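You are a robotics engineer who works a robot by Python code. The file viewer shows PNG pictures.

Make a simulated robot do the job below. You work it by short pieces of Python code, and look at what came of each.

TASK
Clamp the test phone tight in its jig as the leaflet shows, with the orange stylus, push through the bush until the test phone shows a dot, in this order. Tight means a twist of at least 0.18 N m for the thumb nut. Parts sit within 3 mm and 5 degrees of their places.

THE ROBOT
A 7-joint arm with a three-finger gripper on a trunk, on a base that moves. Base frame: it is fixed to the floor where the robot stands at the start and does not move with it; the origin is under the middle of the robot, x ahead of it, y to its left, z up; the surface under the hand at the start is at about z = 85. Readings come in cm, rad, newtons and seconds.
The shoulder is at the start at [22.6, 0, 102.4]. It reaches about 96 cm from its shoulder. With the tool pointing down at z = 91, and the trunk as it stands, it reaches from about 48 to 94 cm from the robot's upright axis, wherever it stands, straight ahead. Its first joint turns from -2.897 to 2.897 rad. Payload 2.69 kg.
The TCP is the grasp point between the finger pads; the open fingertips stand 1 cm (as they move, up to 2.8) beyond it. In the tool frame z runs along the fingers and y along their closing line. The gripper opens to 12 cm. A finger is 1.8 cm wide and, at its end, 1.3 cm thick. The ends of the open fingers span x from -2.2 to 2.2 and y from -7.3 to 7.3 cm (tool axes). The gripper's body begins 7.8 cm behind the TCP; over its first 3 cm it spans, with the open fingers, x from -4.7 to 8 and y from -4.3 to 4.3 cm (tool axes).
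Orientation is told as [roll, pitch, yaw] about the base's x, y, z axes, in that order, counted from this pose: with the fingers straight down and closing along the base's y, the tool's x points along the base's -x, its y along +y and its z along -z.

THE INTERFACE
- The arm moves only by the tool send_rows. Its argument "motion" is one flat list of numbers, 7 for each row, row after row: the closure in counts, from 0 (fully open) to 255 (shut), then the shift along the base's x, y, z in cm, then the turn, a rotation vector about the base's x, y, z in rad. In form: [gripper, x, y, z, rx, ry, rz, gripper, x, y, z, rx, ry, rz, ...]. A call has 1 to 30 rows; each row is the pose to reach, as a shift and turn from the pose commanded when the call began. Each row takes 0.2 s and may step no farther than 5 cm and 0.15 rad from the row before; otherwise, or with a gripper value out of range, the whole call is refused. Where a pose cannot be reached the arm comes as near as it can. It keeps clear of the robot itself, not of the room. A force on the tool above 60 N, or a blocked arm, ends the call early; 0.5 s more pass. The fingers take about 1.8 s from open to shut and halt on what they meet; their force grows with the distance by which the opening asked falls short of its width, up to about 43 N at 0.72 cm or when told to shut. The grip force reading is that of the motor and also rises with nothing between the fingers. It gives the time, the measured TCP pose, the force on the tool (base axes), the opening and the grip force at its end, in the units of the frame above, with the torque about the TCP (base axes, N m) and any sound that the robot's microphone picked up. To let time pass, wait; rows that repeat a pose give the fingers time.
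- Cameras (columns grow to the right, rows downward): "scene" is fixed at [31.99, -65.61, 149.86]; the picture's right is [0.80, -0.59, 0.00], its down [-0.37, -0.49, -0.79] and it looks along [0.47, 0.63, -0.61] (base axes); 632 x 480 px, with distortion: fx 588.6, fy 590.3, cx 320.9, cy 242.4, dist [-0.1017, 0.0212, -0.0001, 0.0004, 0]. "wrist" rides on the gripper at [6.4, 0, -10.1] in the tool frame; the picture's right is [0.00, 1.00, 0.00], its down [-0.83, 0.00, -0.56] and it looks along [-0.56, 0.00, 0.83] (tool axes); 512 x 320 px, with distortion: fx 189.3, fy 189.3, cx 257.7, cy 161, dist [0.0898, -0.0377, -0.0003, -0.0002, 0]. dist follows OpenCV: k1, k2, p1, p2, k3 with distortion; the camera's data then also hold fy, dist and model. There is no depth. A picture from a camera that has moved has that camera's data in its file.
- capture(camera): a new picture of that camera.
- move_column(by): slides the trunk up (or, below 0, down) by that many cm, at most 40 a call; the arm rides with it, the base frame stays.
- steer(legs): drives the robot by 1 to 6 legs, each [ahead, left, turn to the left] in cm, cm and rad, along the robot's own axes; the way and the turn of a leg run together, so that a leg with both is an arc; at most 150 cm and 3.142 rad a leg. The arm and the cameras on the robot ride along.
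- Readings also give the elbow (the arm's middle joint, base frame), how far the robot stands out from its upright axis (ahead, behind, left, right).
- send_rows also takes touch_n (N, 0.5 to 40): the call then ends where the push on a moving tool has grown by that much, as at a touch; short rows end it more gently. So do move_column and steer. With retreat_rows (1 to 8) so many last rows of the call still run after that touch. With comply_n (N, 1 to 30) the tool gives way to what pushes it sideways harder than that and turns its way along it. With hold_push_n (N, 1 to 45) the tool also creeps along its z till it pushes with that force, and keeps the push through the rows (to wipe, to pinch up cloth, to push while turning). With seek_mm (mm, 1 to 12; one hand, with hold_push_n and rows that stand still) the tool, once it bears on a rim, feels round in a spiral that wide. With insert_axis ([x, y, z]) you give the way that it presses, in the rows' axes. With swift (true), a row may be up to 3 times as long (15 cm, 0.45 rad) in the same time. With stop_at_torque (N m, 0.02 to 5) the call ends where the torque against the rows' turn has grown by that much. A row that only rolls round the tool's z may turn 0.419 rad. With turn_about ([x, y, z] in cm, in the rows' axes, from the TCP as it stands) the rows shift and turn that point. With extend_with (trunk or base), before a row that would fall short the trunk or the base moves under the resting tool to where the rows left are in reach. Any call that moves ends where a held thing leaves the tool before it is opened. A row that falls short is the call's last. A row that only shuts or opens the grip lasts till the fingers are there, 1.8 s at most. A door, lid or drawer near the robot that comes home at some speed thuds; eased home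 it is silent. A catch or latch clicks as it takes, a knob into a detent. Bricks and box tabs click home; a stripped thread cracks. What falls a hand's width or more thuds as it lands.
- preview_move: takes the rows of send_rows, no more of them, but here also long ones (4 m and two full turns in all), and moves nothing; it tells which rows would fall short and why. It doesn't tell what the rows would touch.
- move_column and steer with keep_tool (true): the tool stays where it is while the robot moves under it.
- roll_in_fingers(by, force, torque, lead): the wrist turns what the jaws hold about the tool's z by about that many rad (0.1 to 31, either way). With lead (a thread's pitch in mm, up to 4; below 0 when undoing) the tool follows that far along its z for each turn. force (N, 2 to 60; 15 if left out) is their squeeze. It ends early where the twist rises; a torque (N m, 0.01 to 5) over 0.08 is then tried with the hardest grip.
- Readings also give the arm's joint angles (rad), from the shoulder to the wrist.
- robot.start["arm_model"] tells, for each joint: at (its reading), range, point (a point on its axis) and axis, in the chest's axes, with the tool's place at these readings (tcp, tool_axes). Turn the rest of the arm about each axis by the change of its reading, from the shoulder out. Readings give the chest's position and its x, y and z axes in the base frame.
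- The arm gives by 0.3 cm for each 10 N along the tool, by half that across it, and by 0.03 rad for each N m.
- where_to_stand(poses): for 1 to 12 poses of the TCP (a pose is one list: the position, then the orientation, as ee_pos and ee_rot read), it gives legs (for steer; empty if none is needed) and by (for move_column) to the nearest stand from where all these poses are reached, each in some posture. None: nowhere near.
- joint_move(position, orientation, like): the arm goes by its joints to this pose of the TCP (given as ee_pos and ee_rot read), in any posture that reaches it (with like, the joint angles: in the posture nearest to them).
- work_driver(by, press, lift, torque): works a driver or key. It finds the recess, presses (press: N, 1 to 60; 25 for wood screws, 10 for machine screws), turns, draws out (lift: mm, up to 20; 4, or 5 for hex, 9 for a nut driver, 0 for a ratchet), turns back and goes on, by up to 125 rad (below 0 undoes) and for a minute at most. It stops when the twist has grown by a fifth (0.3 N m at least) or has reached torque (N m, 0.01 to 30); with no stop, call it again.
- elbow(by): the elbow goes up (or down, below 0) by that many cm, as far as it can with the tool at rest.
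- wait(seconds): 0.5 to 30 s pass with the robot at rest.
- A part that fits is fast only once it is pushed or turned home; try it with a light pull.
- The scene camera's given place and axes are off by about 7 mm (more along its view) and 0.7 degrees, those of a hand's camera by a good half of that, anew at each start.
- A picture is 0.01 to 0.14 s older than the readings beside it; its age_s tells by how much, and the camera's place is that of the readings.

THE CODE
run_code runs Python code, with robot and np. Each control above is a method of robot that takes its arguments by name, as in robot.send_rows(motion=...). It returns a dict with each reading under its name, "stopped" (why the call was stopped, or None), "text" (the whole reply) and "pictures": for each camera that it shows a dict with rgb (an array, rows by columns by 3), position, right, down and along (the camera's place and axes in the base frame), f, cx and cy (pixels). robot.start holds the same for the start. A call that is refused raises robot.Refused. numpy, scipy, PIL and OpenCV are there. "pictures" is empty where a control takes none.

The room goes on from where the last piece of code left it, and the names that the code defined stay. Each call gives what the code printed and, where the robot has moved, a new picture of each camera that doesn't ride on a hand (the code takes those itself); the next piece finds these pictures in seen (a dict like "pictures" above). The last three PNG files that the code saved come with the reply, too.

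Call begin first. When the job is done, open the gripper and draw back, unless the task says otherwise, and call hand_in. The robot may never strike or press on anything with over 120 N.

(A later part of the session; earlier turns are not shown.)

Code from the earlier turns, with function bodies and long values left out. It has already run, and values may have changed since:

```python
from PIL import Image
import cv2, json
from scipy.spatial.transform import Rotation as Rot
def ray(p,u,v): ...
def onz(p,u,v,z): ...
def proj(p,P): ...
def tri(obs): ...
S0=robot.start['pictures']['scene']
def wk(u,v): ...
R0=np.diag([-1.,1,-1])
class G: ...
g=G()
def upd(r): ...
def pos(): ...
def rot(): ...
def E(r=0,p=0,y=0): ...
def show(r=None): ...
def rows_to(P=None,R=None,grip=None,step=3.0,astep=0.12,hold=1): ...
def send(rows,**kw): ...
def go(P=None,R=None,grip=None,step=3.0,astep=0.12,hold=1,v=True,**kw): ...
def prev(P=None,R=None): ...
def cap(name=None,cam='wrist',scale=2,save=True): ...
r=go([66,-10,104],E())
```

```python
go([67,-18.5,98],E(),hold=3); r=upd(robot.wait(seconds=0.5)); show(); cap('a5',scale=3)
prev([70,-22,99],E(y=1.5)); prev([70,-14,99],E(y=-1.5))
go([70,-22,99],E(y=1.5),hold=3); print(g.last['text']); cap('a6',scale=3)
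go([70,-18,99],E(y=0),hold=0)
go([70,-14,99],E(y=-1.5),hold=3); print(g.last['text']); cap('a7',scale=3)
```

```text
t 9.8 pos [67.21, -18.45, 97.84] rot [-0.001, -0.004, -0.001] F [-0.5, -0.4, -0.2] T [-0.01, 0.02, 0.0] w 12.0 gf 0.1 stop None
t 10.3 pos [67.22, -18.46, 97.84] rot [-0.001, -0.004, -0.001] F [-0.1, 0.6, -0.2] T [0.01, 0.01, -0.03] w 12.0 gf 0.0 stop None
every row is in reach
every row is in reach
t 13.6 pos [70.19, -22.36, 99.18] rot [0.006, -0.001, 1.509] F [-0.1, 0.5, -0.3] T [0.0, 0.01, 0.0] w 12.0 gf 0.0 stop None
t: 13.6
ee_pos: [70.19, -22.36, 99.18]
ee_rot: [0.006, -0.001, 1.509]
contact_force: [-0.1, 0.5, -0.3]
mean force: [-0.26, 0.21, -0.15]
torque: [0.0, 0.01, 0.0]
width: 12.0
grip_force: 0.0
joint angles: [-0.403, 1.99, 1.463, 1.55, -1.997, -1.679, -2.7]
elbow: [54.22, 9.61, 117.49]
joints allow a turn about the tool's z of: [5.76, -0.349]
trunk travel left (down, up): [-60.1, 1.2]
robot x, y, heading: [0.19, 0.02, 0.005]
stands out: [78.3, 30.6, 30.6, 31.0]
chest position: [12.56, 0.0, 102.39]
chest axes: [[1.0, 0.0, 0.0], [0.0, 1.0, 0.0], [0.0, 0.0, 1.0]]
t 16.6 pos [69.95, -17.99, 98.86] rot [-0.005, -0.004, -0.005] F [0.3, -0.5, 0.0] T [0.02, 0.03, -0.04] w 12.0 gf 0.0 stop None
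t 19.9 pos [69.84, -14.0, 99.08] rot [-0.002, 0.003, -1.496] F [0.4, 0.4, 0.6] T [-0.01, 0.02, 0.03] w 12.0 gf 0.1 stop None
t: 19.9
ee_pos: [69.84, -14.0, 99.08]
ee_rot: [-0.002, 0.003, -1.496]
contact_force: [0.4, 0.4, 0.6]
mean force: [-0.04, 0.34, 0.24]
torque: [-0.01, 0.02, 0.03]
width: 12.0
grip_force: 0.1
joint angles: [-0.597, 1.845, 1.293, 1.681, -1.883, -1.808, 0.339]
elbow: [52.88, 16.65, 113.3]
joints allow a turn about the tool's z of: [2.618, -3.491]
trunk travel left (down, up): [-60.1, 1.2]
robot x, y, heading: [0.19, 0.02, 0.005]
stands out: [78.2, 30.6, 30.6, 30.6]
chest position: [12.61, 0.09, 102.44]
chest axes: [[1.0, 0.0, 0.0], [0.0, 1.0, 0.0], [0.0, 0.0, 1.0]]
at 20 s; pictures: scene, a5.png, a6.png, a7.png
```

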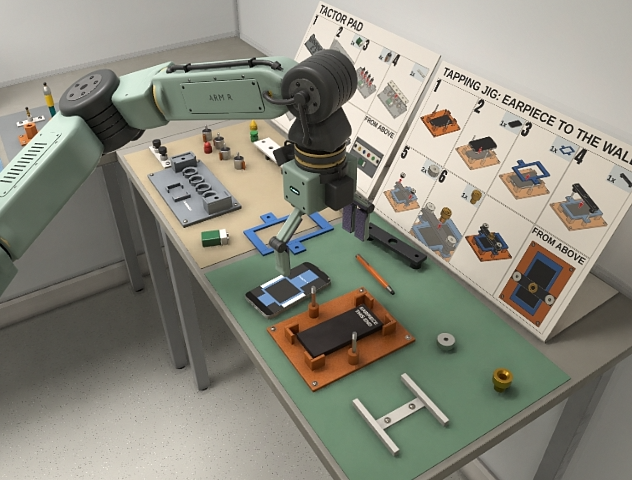

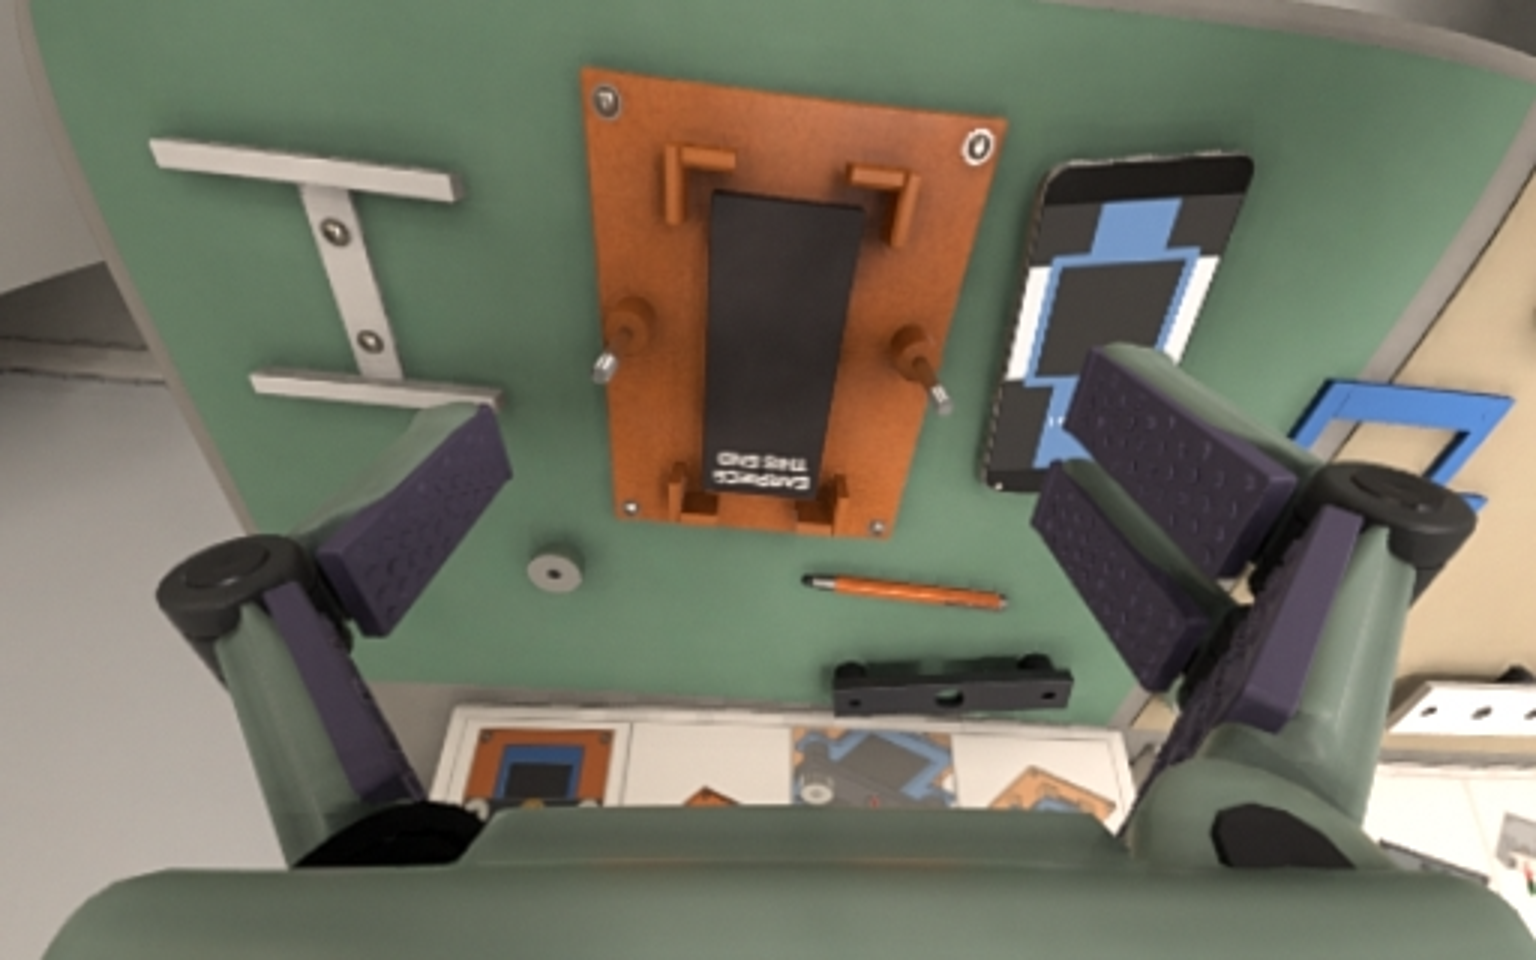

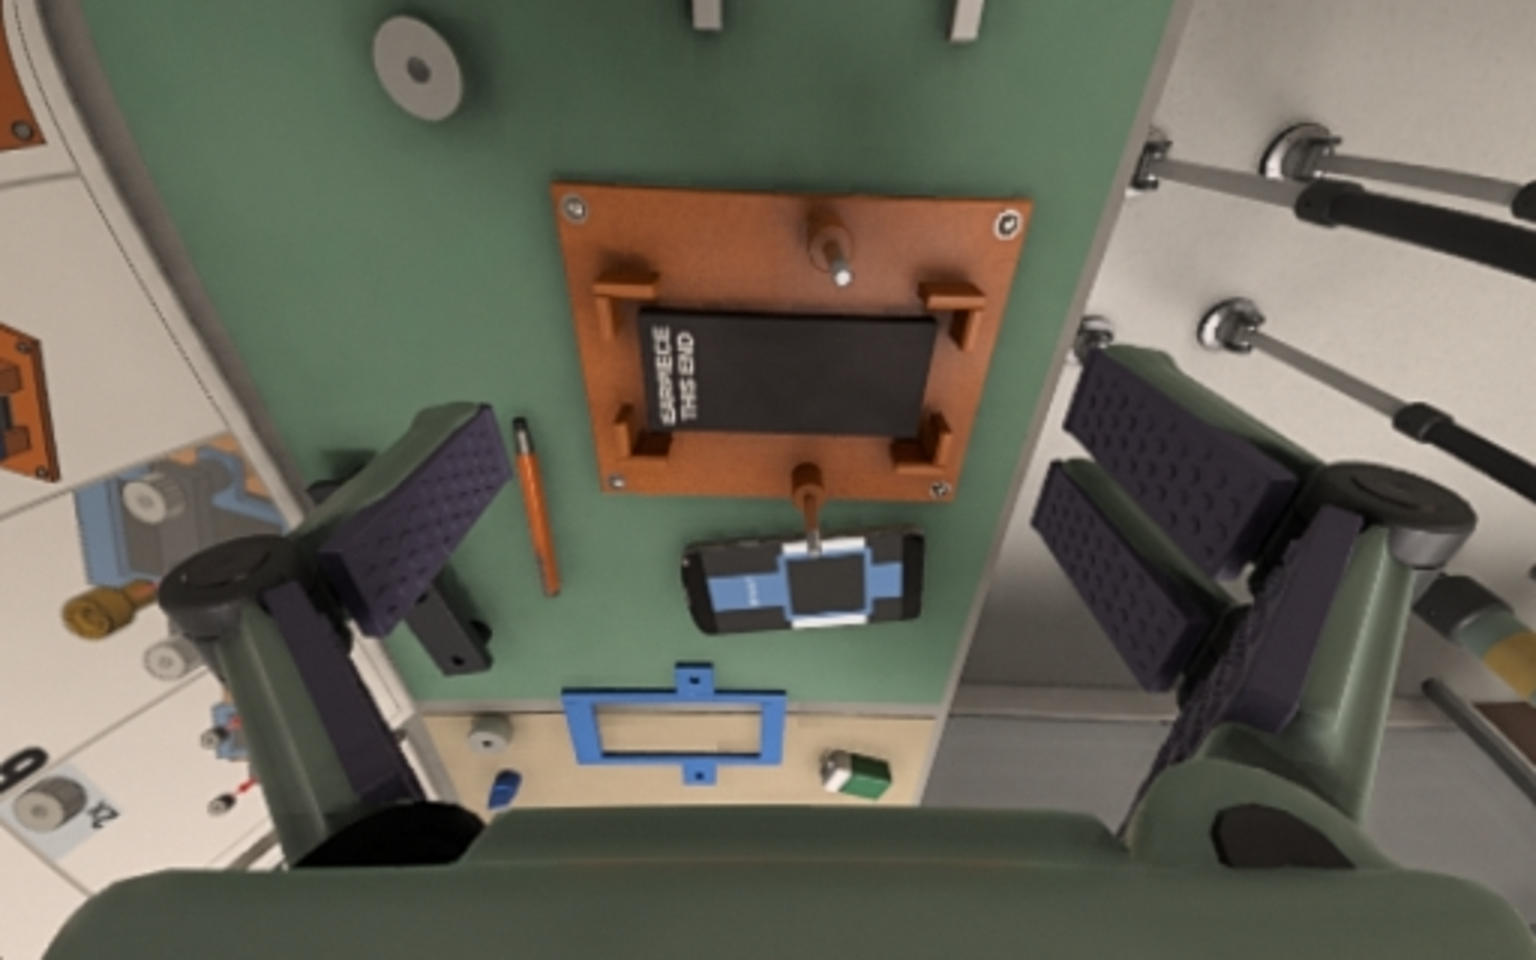

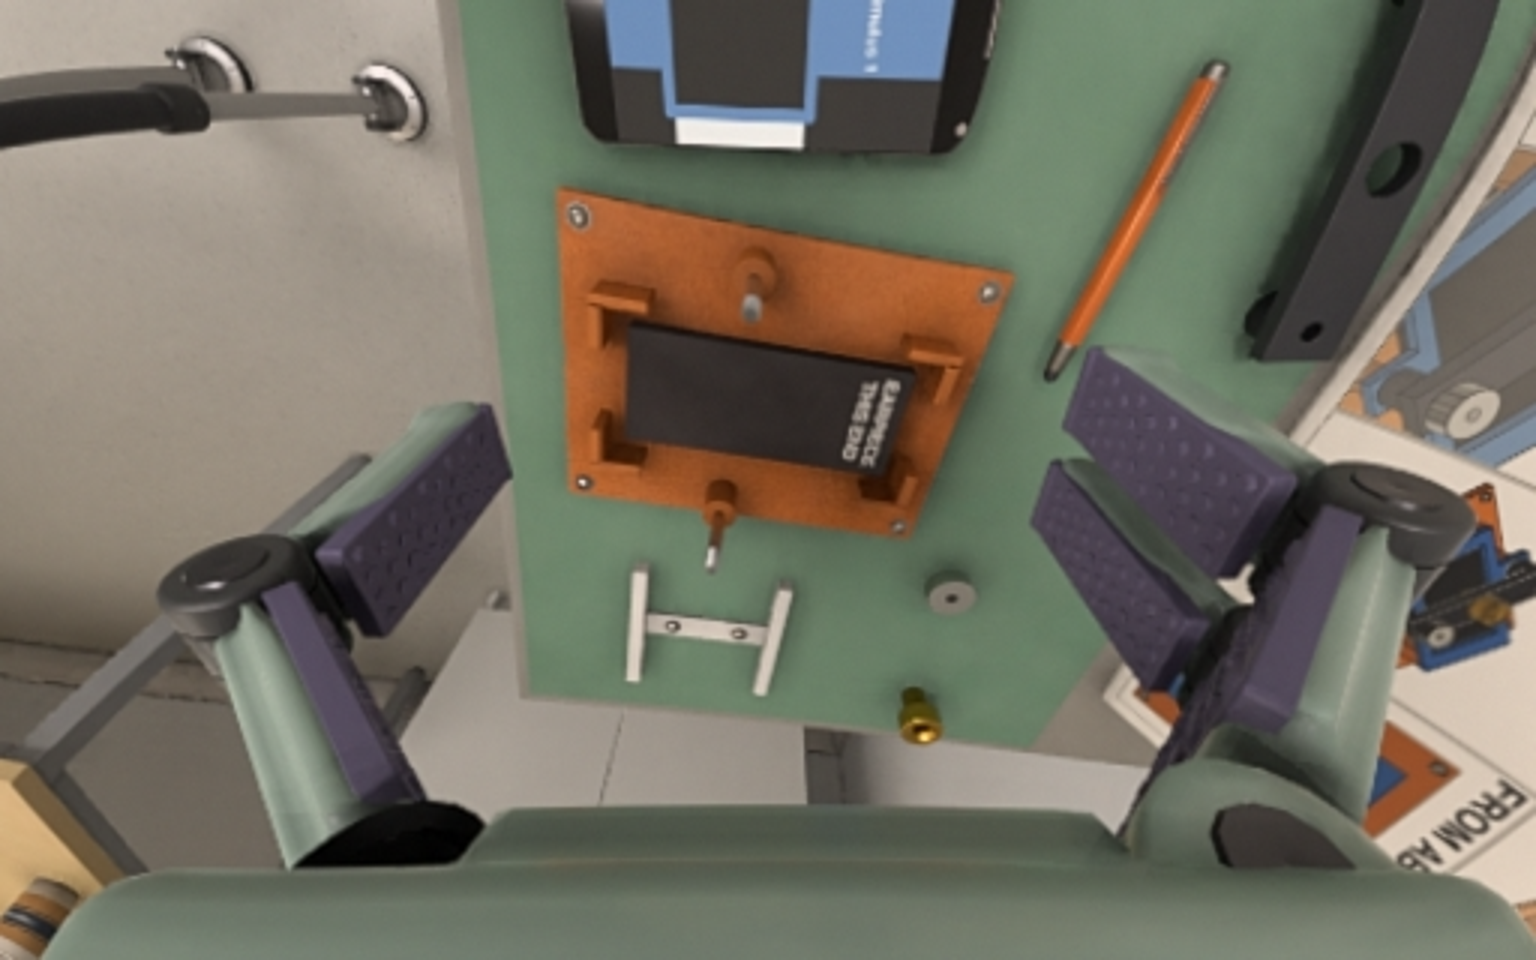

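```python
from scipy.optimize import least_squares
OBS={
'a1':dict(sNR=(433,125),sNL=(728,165),sFL=(714,478),h1=(234,227),h2=(268,316),f1=(982,451),b1=(716,632),b2=(875,622),nut2=(1001,630),cNR=(412,101),cNL=(750,147),cFL=(728,487)),
'a2':dict(sFR=(227,404),sFL=(576,436),nut1=(151,498),f1=(990,394),f2=(1285,416),b1=(605,668),b2=(835,653),nut2=(1017,665),cFL=(601,453)),
'a3':dict(sFR=(607,435),sFL=(897,459),h1=(227,56),h2=(279,210),nut1=(519,516),f1=(1305,419),b1=(868,671),b2=(1090,661),cFL=(913,475),cFR=(590,449)),
'a4':dict(sFR=(593,214),sFL=(900,249),nut1=(503,313),f1=(1329,191),b1=(867,509),cFL=(917,271),cFR=(575,234)),
'a5':dict(sNR=(606,101),sNL=(978,146),sFR=(630,508),sFL=(877,527),h1=(335,232),h2=(370,341),nut1=(554,574),b1=(853,703),b2=(1049,695),cNR=(582,68),cNL=(1009,119),cFL=(889,538),cFR=(615,519)),
'a6':dict(sFR=(574,208),sNR=(1008,224),sFL=(617,483),sNL=(939,489),nut1=(419,69),f1=(694,680),f2=(699,775),nut2=(487,743),b2=(458,660),cFR=(551,184),cNR=(1033,202),cFL=(602,492),cNL=(951,501)),
'a7':dict(sNL=(578,216),sFL=(989,292),sNR=(584,483),sFR=(898,527),h1=(673,626),h2=(739,633),nut1=(952,598),b1=(1311,331),cNL=(557,188),cFL=(1015,274),cNR=(569,491),cFR=(910,539))}
def s3(u,v,s=3): return ((u+.5)/s-.5,(v+.5)/s-.5)
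for k,p in g.pics.items():
    Rt=p['ee_R']; print(k,Rt.T@(p['position']-p['ee_pos']),Rt.T@p['right'],Rt.T@p['along'])
def corr(p,m,dv=np.zeros(6)):
    q=dict(p); Rc=np.stack([p['right'],p['down'],p['along']],1)
    Rn=Rot.from_rotvec(dv[3:]).as_matrix()@Rc@Rot.from_rotvec(m[3:6]).as_matrix()
    q['position']=np.array(p['position'])+Rc@m[:3]+dv[:3]
    q['right'],q['down'],q['along']=Rn.T
    return q
def BA(OBS,sp=0.04,sr=0.002):
    names=sorted({n for o in OBS.values() for n in o}); views=list(OBS)
    names=[n for n in names if sum(n in OBS[k] for k in views)>1]
    X0=np.array([tri([(g.pics[k],*s3(*OBS[k][n])) for k in views if n in OBS[k]])[0] for n in names])
    def res(x):
        m=x[:6]; dv=x[6:6+6*len(views)].reshape(-1,6); X=x[6+6*len(views):].reshape(-1,3); out=[]
        for i,k in enumerate(views):
            q=corr(g.pics[k],m,dv[i]); ns=[n for n in OBS[k] if n in names]
            out.append(((proj(q,X[[names.index(n) for n in ns]])-np.array([s3(*OBS[k][n]) for n in ns]))/0.35).ravel())
        out+= [(dv[:,:3]/sp).ravel(),(dv[:,3:]/sr).ravel(),m[:3]/0.4,m[3:]/0.008]
        return np.concatenate(out)
    s=least_squares(res,np.r_[np.zeros(6+6*len(views)),X0.ravel()],loss='soft_l1')
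    x=s.x; C=np.linalg.inv(s.jac.T@s.jac)
    print('rms',np.sqrt(np.mean(s.fun**2)),'mount',x[:6],'sd',np.sqrt(np.diag(C))[:6])
    dv=x[6:6+6*len(views)].reshape(-1,6); print(dv)
    return x[:6],dict(zip(views,dv)),dict(zip(names,x[6+6*len(views):].reshape(-1,3)))
M,DV,PT=BA(OBS)
for n,X in PT.items(): print(n,X)
```

```text
a1 [  6.581  -0.11  -10.203] [ 0.002  1.    -0.   ] [-0.558  0.001  0.83 ]
a2 [  6.591   0.007 -10.19 ] [ 0.004  1.    -0.001] [-0.557  0.003  0.83 ]
a3 [  6.61   -0.033 -10.047] [0.006 1.    0.001] [-0.556  0.002  0.831]
a4 [  6.5    -0.111 -10.097] [ 0.001  1.    -0.001] [-0.558  0.002  0.83 ]
a5 [  6.409  -0.097 -10.176] [0.005 1.    0.001] [-0.554  0.002  0.833]
a6 [  6.33    0.19  -10.175] [0.001 1.    0.   ] [-0.555  0.     0.832]
a7 [  6.509  -0.026 -10.17 ] [0.002 1.    0.   ] [-0.557  0.001  0.83 ]
rms 0.5085999642837188 mount [-0.169  0.133  0.066 -0.002  0.004  0.002] sd [0.057 0.238 0.346 0.002 0.003 0.003]
[[-0.02   0.001  0.007  0.001  0.001  0.001]
 [ 0.006 -0.019 -0.003 -0.002 -0.    -0.001]
 [ 0.02   0.021  0.007  0.002 -0.001 -0.001]
 [ 0.006 -0.006  0.012  0.    -0.001 -0.001]
 [-0.05  -0.001  0.008  0.     0.001  0.001]
 [ 0.009  0.012 -0.018 -0.    -0.     0.002]
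 [ 0.011 -0.008 -0.014 -0.001  0.    -0.   ]]
b1 [ 90.076 -13.856  87.334]
b2 [88.989 -3.027 87.382]
cFL [ 79.118 -12.752  85.748]
cFR [ 77.783 -26.252  85.927]
cNL [ 61.659 -11.127  85.811]
cNR [ 60.395 -24.565  85.827]
f1 [76.517  2.035 85.76 ]
f2 [77.64  13.138 85.489]
h1 [ 65.264 -34.144  85.585]
h2 [ 69.23  -34.536  85.577]
nut1 [ 80.689 -29.546  86.624]
nut2 [90.606  6.015 86.601]
sFL [ 78.251 -13.505  85.927]
sFR [ 77.097 -25.459  85.939]
sNL [ 62.337 -11.993  85.928]
sNR [ 61.19  -23.938  85.966]
at 20 s; pictures: none, as the robot has not moved
```

```python
offs=np.array([p['ee_R'].T@(p['position']-p['ee_pos']) for p in g.pics.values()]); print(offs.mean(0),offs.std(0))
Rm=Rot.from_matrix([p['ee_R'].T@np.stack([p['right'],p['down'],p['along']],1) for p in g.pics.values()]).mean().as_matrix(); print(Rm)
print('given, free'); _=BA(OBS,0.2,0.005)
keep=g.pics
g.pics={}
for k,p in keep.items():
    q=dict(p); q['position']=p['ee_pos']+p['ee_R']@offs.mean(0); q['right'],q['down'],q['along']=(p['ee_R']@Rm).T; g.pics[k]=q
print('from ee, free'); _=BA(OBS,0.2,0.005)
g.pics=keep
for i in range(3):
    r=robot.capture(camera='wrist'); print(r.keys(), r['pictures']['wrist']['position'], r['pictures']['wrist']['right'])
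    upd(robot.wait(seconds=0.5)); show()
```

```text
[  6.504  -0.026 -10.151] [0.096 0.098 0.053]
[[ 0.003 -0.831 -0.556]
 [ 1.     0.003  0.002]
 [ 0.    -0.556  0.831]]
given, free
rms 0.4464130869030819 mount [-0.126  0.081  0.052 -0.002  0.002  0.002] sd [0.133 0.26  0.348 0.003 0.005 0.006]
[[-0.05  -0.027  0.009  0.002  0.     0.001]
 [ 0.036 -0.018 -0.021 -0.002  0.    -0.001]
 [ 0.048  0.047  0.036  0.002 -0.    -0.002]
 [ 0.012 -0.018  0.034  0.    -0.001 -0.002]
 [-0.088 -0.028 -0.003  0.001  0.     0.001]
 [ 0.012  0.052 -0.035 -0.001 -0.     0.003]
 [ 0.024 -0.007 -0.02  -0.001  0.001 -0.001]]
from ee, free
rms 0.4627172471917884 mount [-0.122  0.139  0.093 -0.003  0.002  0.002] sd [0.142 0.271 0.36  0.003 0.005 0.006]
[[-0.074 -0.098  0.056  0.002 -0.001 -0.   ]
 [-0.002  0.012  0.028 -0.002 -0.001 -0.   ]
 [-0.022  0.043 -0.058  0.001  0.001  0.   ]
 [ 0.061 -0.065  0.008  0.001 -0.001 -0.003]
 [ 0.007 -0.077 -0.    -0.001  0.002  0.003]
 [-0.052  0.144 -0.032 -0.001  0.001  0.002]
 [ 0.085  0.053 -0.002 -0.001 -0.    -0.002]]
dict_keys(['stopped', 'text', 'taken', 'pictures']) [ 69.35  -7.54 109.27] [ 0.997  0.077 -0.002]
t 20.4 pos [69.85, -14.0, 99.08] rot [0.0, 0.003, -1.496] F [-0.8, -0.1, 0.1] T [-0.03, 0.02, -0.01] w 12.0 gf 0.1 stop None
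dict_keys(['stopped', 'text', 'taken', 'pictures']) [ 69.34  -7.54 109.28] [ 0.997  0.078 -0.002]
t 20.9 pos [69.85, -14.0, 99.08] rot [0.0, 0.003, -1.496] F [-0.3, 0.5, 0.4] T [-0.03, -0.02, 0.0] w 12.0 gf 0.1 stop None
dict_keys(['stopped', 'text', 'taken', 'pictures']) [ 69.34  -7.54 109.28] [ 0.997  0.078 -0.002]
t 21.4 pos [69.85, -14.0, 99.08] rot [0.0, 0.003, -1.496] F [0.0, -0.9, 0.0] T [0.03, 0.03, 0.02] w 12.0 gf 0.1 stop None
at 21 s; pictures: scene
```

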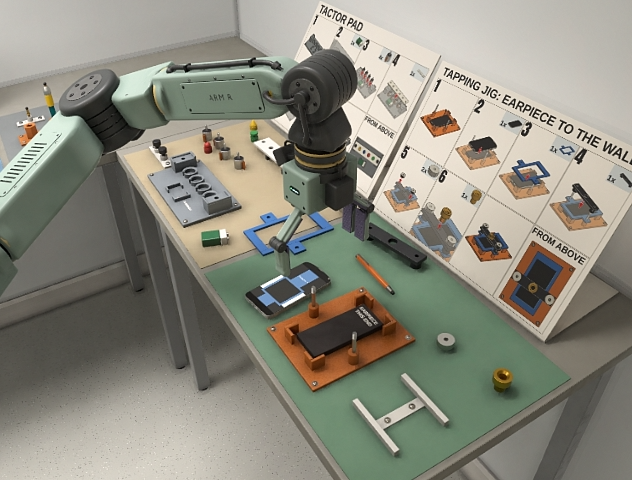

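```python
g.cP=pos(); g.cR=rot(); g.err=[]
def rows_to(P=None,R=None,grip=None,step=3.0,astep=0.12,hold=1):
    grip=g.grip if grip is None else grip
    d=np.zeros(3) if P is None else np.array(P,float)-g.cP
    rv=np.zeros(3) if R is None else (R*g.cR.inv()).as_rotvec()
    n=int(max(1,np.ceil(np.linalg.norm(d)/step),np.ceil(np.linalg.norm(rv)/astep)))
    rows=[[grip,*(d*k/n),*(rv*k/n)] for k in range(1,n+1)]
    rows+= [rows[-1]]*hold
    return rows
def resync(): g.cP=pos(); g.cR=rot()
def send(rows,**kw):
    r=robot.send_rows(motion=[float(x) for row in rows for x in row],**kw); g.grip=rows[-1][0]; upd(r)
    if r['stopped'] or any(k in kw for k in ('hold_push_n','comply_n','turn_about')): resync()
    else:
        g.cP=g.cP+np.array(rows[-1][1:4]); g.cR=Rot.from_rotvec(rows[-1][4:7])*g.cR
        g.err.append(np.r_[pos()-g.cP,(rot()*g.cR.inv()).as_rotvec()])
    return r
def fixcmd(n=6):
    e=np.mean(g.err[-n:],0); g.cP=g.cP+e[:3]; g.cR=Rot.from_rotvec(e[3:])*g.cR; g.err=[x-e for x in g.err]; print('cmd shifted',e)
go([68,-18,101],E(),hold=0)
prev([60,-18,97],E(p=-0.55))
go([60,-18,97],E(p=-0.55),hold=2); cap('a8',scale=3)
go([64,-18,100],E(),hold=0)
prev([64,-18,98],E(p=0.35))
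go([64,-18,98],E(p=0.2),hold=2); print(g.last['joint angles']); cap('a9',scale=3)
prev([66,-14,99],E(r=0.5))
go([66,-16,100],E(r=0.5),hold=2); print(g.last['joint angles']); cap('a10',scale=3)
print(np.array(g.err))
```

```text
t 24.4 pos [68.04, -18.05, 100.88] rot [0.004, 0.0, -0.005] F [0.6, -0.7, 0.3] T [0.02, 0.01, 0.01] w 12.0 gf 0.0 stop None
every row is in reach
t 26.0 pos [60.05, -17.9, 96.88] rot [0.002, -0.548, -0.013] F [0.3, 0.0, 0.1] T [-0.03, 0.0, -0.02] w 12.0 gf 0.1 stop None
t 27.5 pos [63.95, -17.85, 99.88] rot [-0.004, 0.006, -0.007] F [-0.3, -0.3, -0.7] T [0.01, 0.01, -0.01] w 12.0 gf 0.0 stop None
every row is in reach
t 28.5 pos [64.12, -17.98, 97.93] rot [-0.001, 0.206, -0.006] F [-1.1, -0.6, 0.3] T [0.0, -0.01, -0.02] w 12.0 gf 0.1 stop None
[-0.52, 1.847, 1.332, 1.691, -2.08, -1.831, -1.274]
every row is in reach
t 29.9 pos [66.07, -16.02, 99.72] rot [0.498, 0.007, -0.001] F [0.0, 0.0, -0.7] T [-0.02, 0.02, 0.0] w 12.0 gf 0.0 stop None
[-0.323, 2.084, 1.58, 1.63, -1.941, -2.014, -1.264]
[[ 0.04  -0.05  -0.12   0.004 -0.    -0.005]
 [ 0.05   0.1   -0.12   0.002  0.002 -0.012]
 [-0.05   0.15  -0.12  -0.004  0.006 -0.007]
 [ 0.12   0.02  -0.07  -0.001  0.006 -0.006]
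 [ 0.07  -0.02  -0.28  -0.002  0.007 -0.001]]
at 30 s; pictures: scene, a8.png, a9.png, a10.png
```

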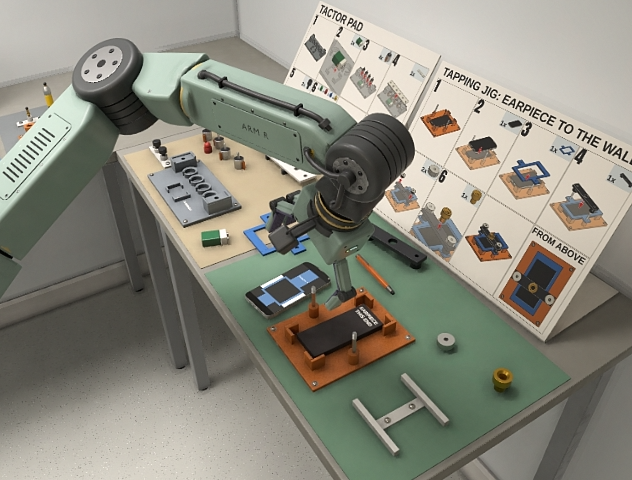

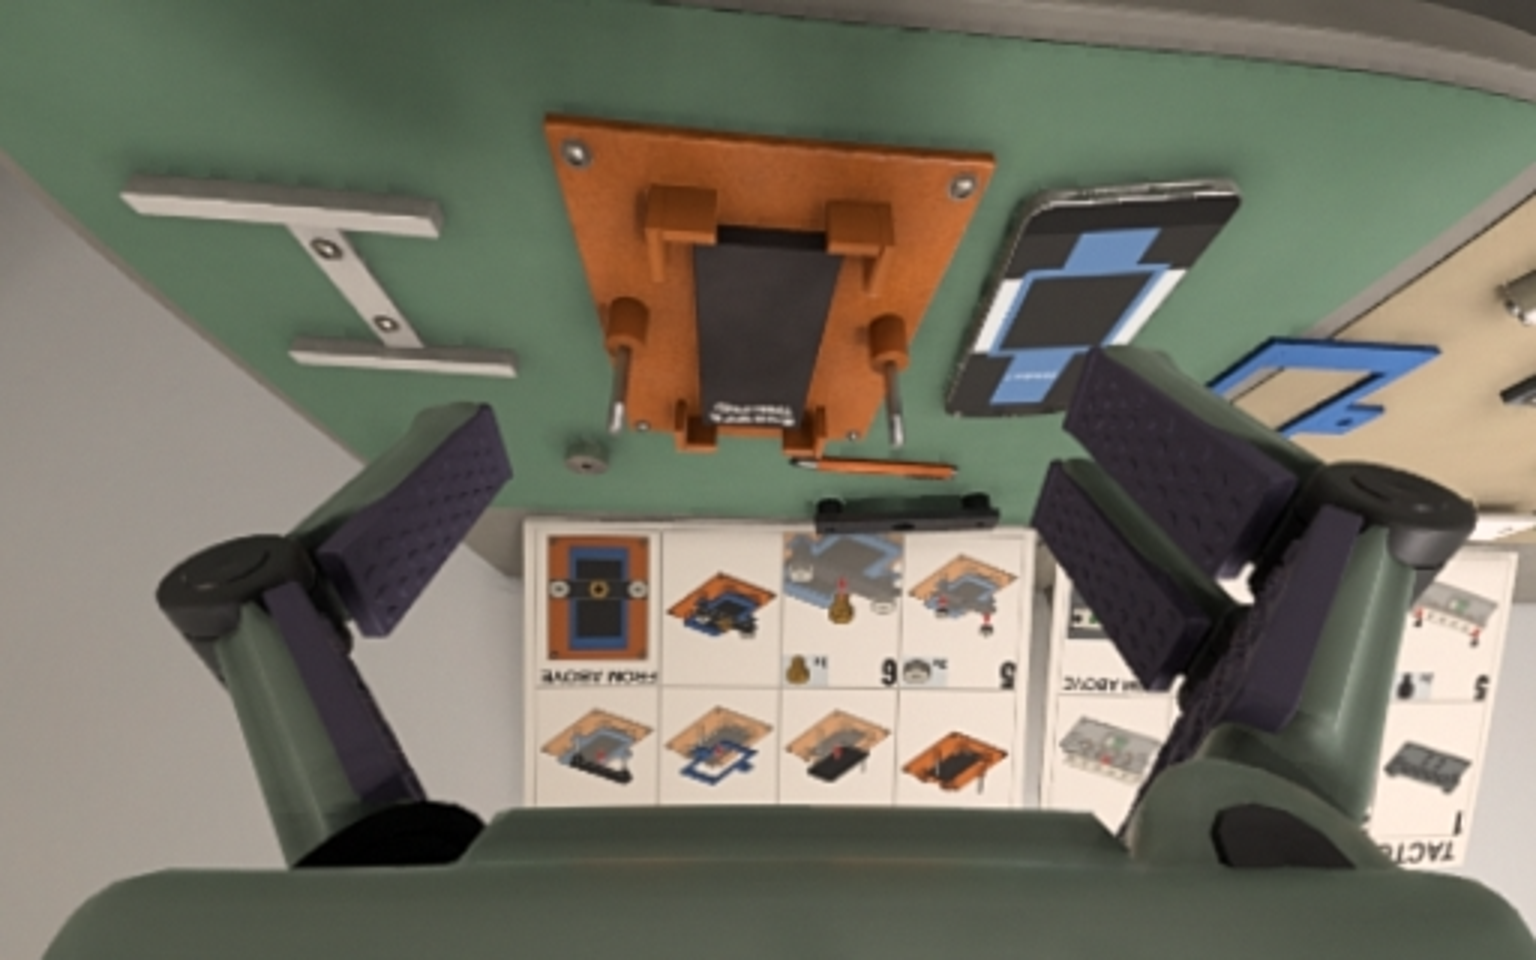

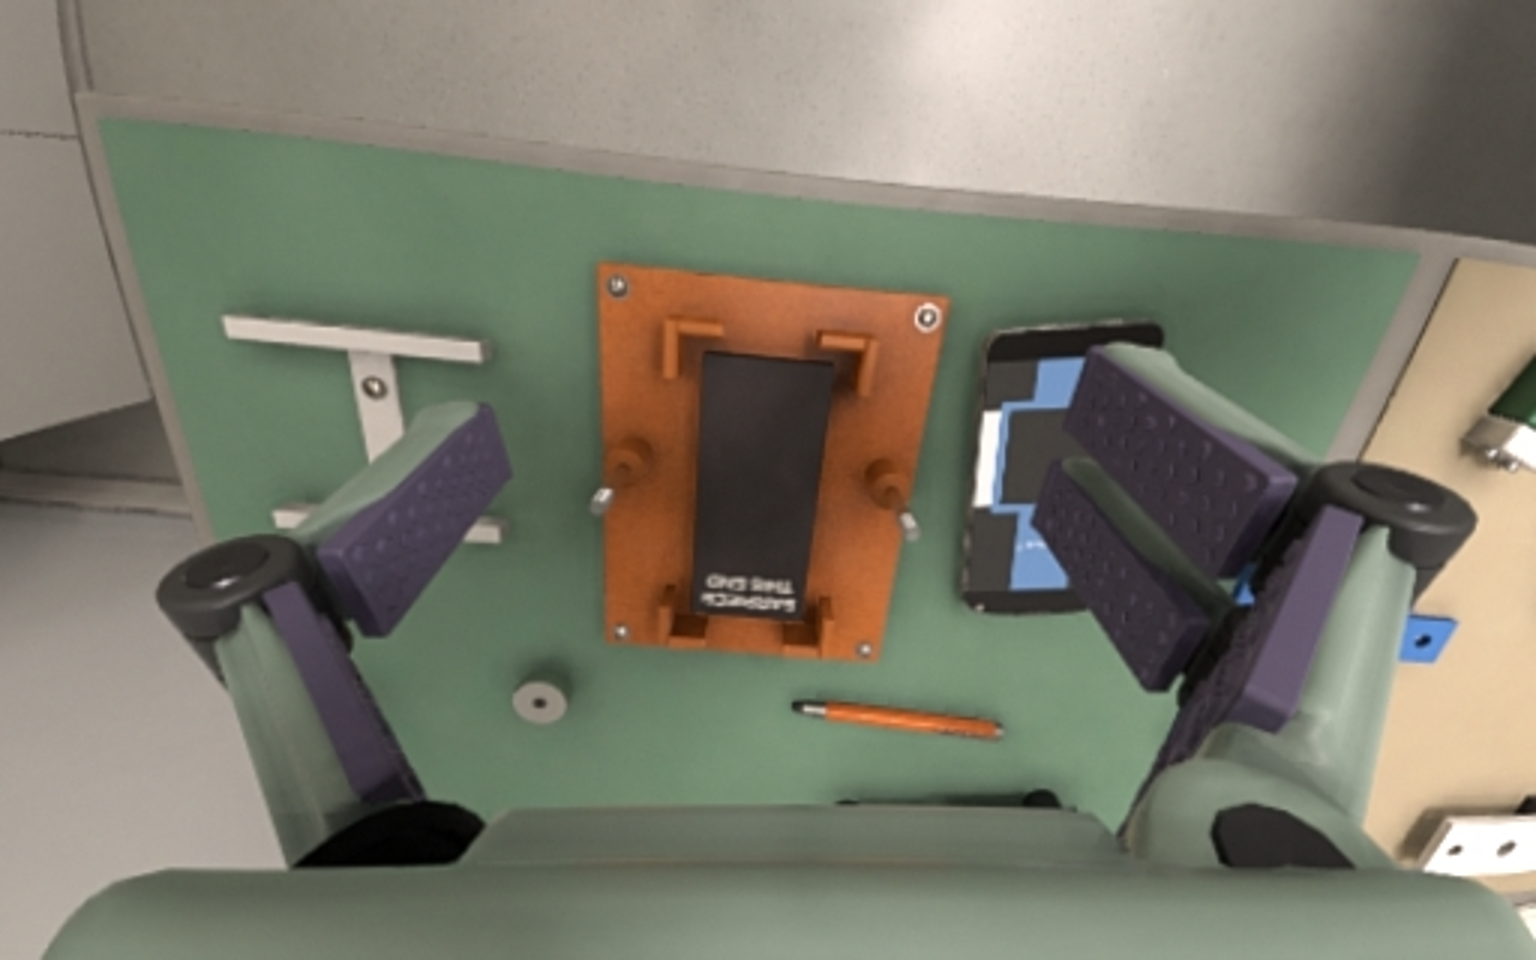

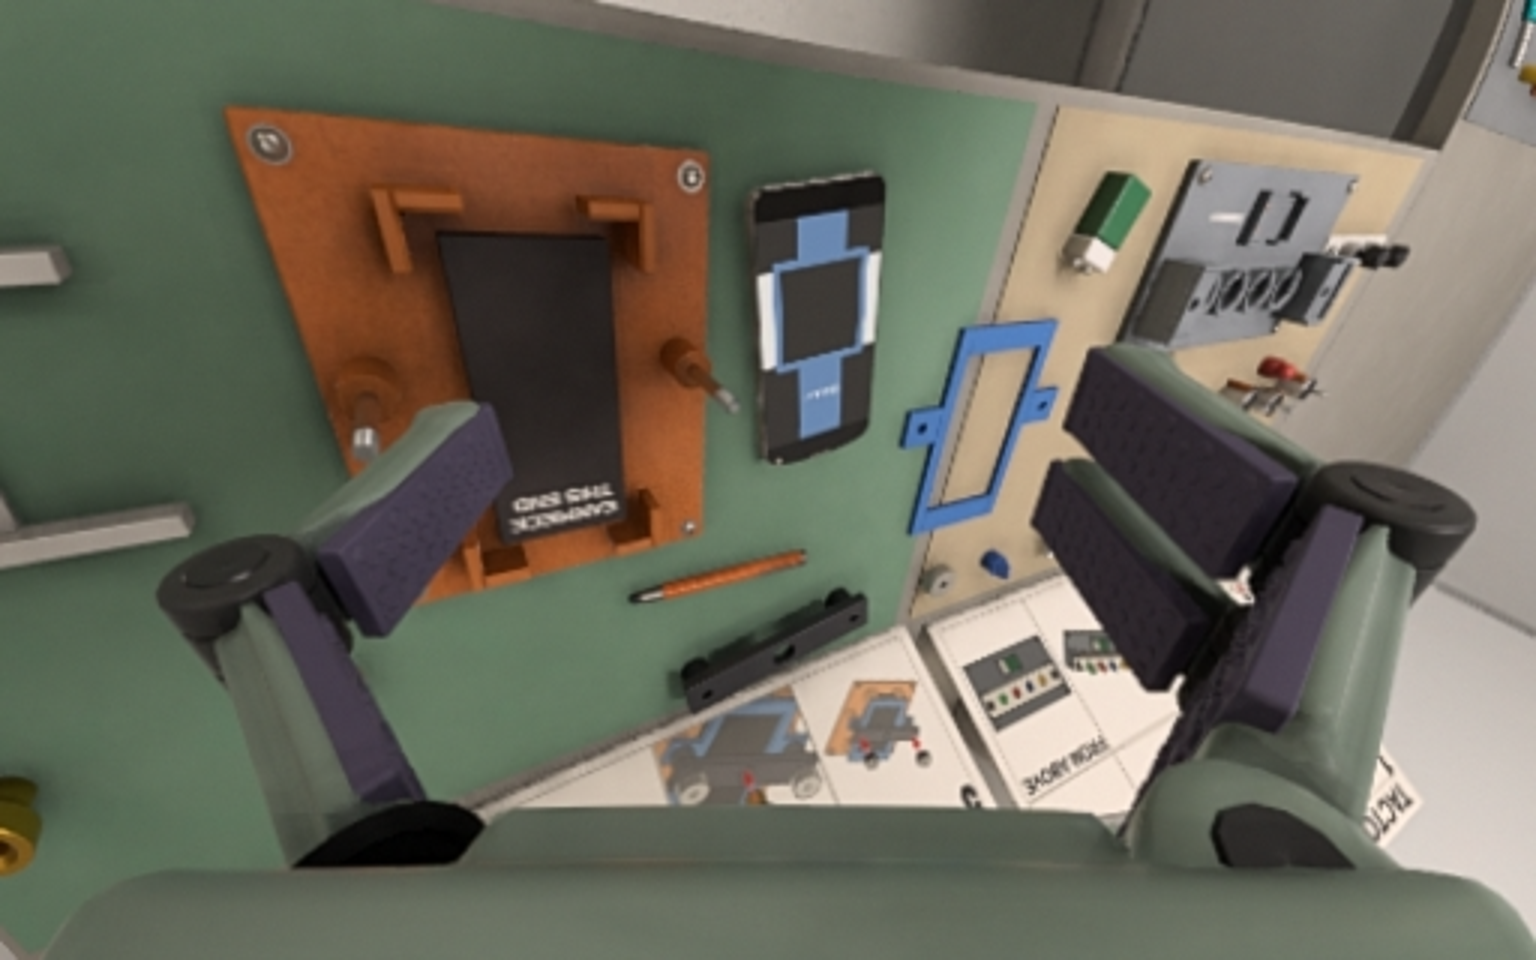

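```python
OBS['a8']=dict(sNR=(576,153),sNL=(961,187),sFR=(643,426),sFL=(853,436),h1=(326,248),h2=(386,324),nut1=(587,463),cNR=(544,122),cNL=(995,162))
OBS['a9']=dict(sNR=(617,285),sNL=(927,317),sFR=(621,632),sFL=(865,650),h1=(374,386),nut1=(539,703),f2=(1423,641),cNR=(597,262),cNL=(952,297),cFL=(878,660),cFR=(606,643))
OBS['a10']=dict(sNR=(269,144),sNL=(691,177),sFL=(689,527),f1=(922,428),f2=(1041,405),b1=(707,693),b2=(854,617),nut2=(939,582),cNR=(224,107),cNL=(711,154),cFL=(703,534))
M,DV,PT=BA(OBS,0.06,0.002)
for n,X in PT.items(): print(n,X)
go([68,-18,101],E(),hold=0)
fixcmd(5)
prev([80,-16,101],E(p=-0.7))
```

```text
rms 0.5904305625368951 mount [-0.15   0.15   0.024 -0.002  0.004 -0.   ] sd [0.06  0.083 0.126 0.002 0.002 0.003]
[[-0.038  0.004  0.005  0.     0.001  0.   ]
 [ 0.015 -0.031 -0.028 -0.002  0.    -0.001]
 [ 0.031  0.039  0.021  0.001 -0.001 -0.001]
 [ 0.014 -0.     0.011  0.    -0.001 -0.001]
 [-0.059 -0.007  0.013 -0.     0.001  0.   ]
 [ 0.033  0.014 -0.027 -0.001 -0.     0.002]
 [ 0.007 -0.007 -0.024 -0.     0.001 -0.   ]
 [ 0.027 -0.017  0.024  0.    -0.001 -0.001]
 [ 0.005  0.091 -0.058  0.     0.     0.001]
 [-0.08  -0.06   0.06   0.001 -0.002  0.001]]
b1 [ 90.057 -13.813  87.374]
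b2 [88.947 -2.994 87.426]
cFL [ 79.108 -12.728  85.78 ]
cFR [ 77.806 -26.239  85.945]
cNL [ 61.643 -11.125  85.821]
cNR [ 60.384 -24.604  85.818]
f1 [76.474  2.04  85.804]
f2 [77.567 13.028 85.632]
h1 [ 65.279 -34.205  85.579]
h2 [ 69.247 -34.535  85.649]
nut1 [ 80.723 -29.536  86.644]
nut2 [90.599  6.066 86.572]
sFL [ 78.237 -13.478  85.987]
sFR [ 77.118 -25.439  85.977]
sNL [ 62.331 -12.003  85.968]
sNR [ 61.193 -23.958  85.965]
t 31.3 pos [68.21, -17.78, 100.98] rot [0.003, 0.003, -0.006] F [0.1, 0.5, -0.3] T [-0.01, -0.02, 0.01] w 12.0 gf 0.1 stop None
cmd shifted [ 0.08   0.094 -0.122 -0.     0.005 -0.006]
every row is in reach
at 31 s; pictures: scene
```

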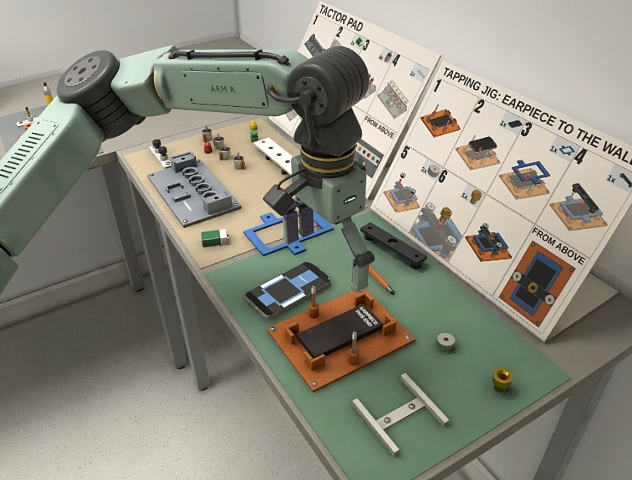

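```python
def rectify(p,O,ex,ey,w,h,res=40):
    xs,ys=np.meshgrid((np.arange(int(w*res))+.5)/res,(np.arange(int(h*res))+.5)/res)
    P=np.array(O)+xs[...,None]*np.array(ex)+ys[...,None]*np.array(ey)
    uv=proj(p,P.reshape(-1,3)).reshape(*xs.shape,2).astype(np.float32)
    return cv2.remap(p['rgb'],uv[...,0],uv[...,1],cv2.INTER_CUBIC)
def C(k): return corr(g.pics[k],M,DV.get(k,np.zeros(6)))
go([85,-24,103],E(p=-0.6),hold=2); p=cap('l1',save=False)
Image.fromarray(p['rgb'][::-1,::-1]).resize((1536,960),Image.BICUBIC).save('l1.png')
go([86,-8,103],E(p=-0.6),hold=2); p=cap('l2',save=False)
Image.fromarray(p['rgb'][::-1,::-1]).resize((1536,960),Image.BICUBIC).save('l2.png')
```

```text
t 33.4 pos [85.12, -24.0, 103.0] rot [0.002, -0.604, -0.001] F [-0.5, 0.6, -0.5] T [-0.02, -0.02, 0.02] w 12.0 gf 0.1 stop None
t 35.1 pos [85.98, -8.14, 103.13] rot [0.002, -0.604, -0.001] F [0.6, 0.4, -0.3] T [-0.03, 0.03, -0.02] w 12.0 gf 0.1 stop None
at 35 s; pictures: scene, l1.png, l2.png
```

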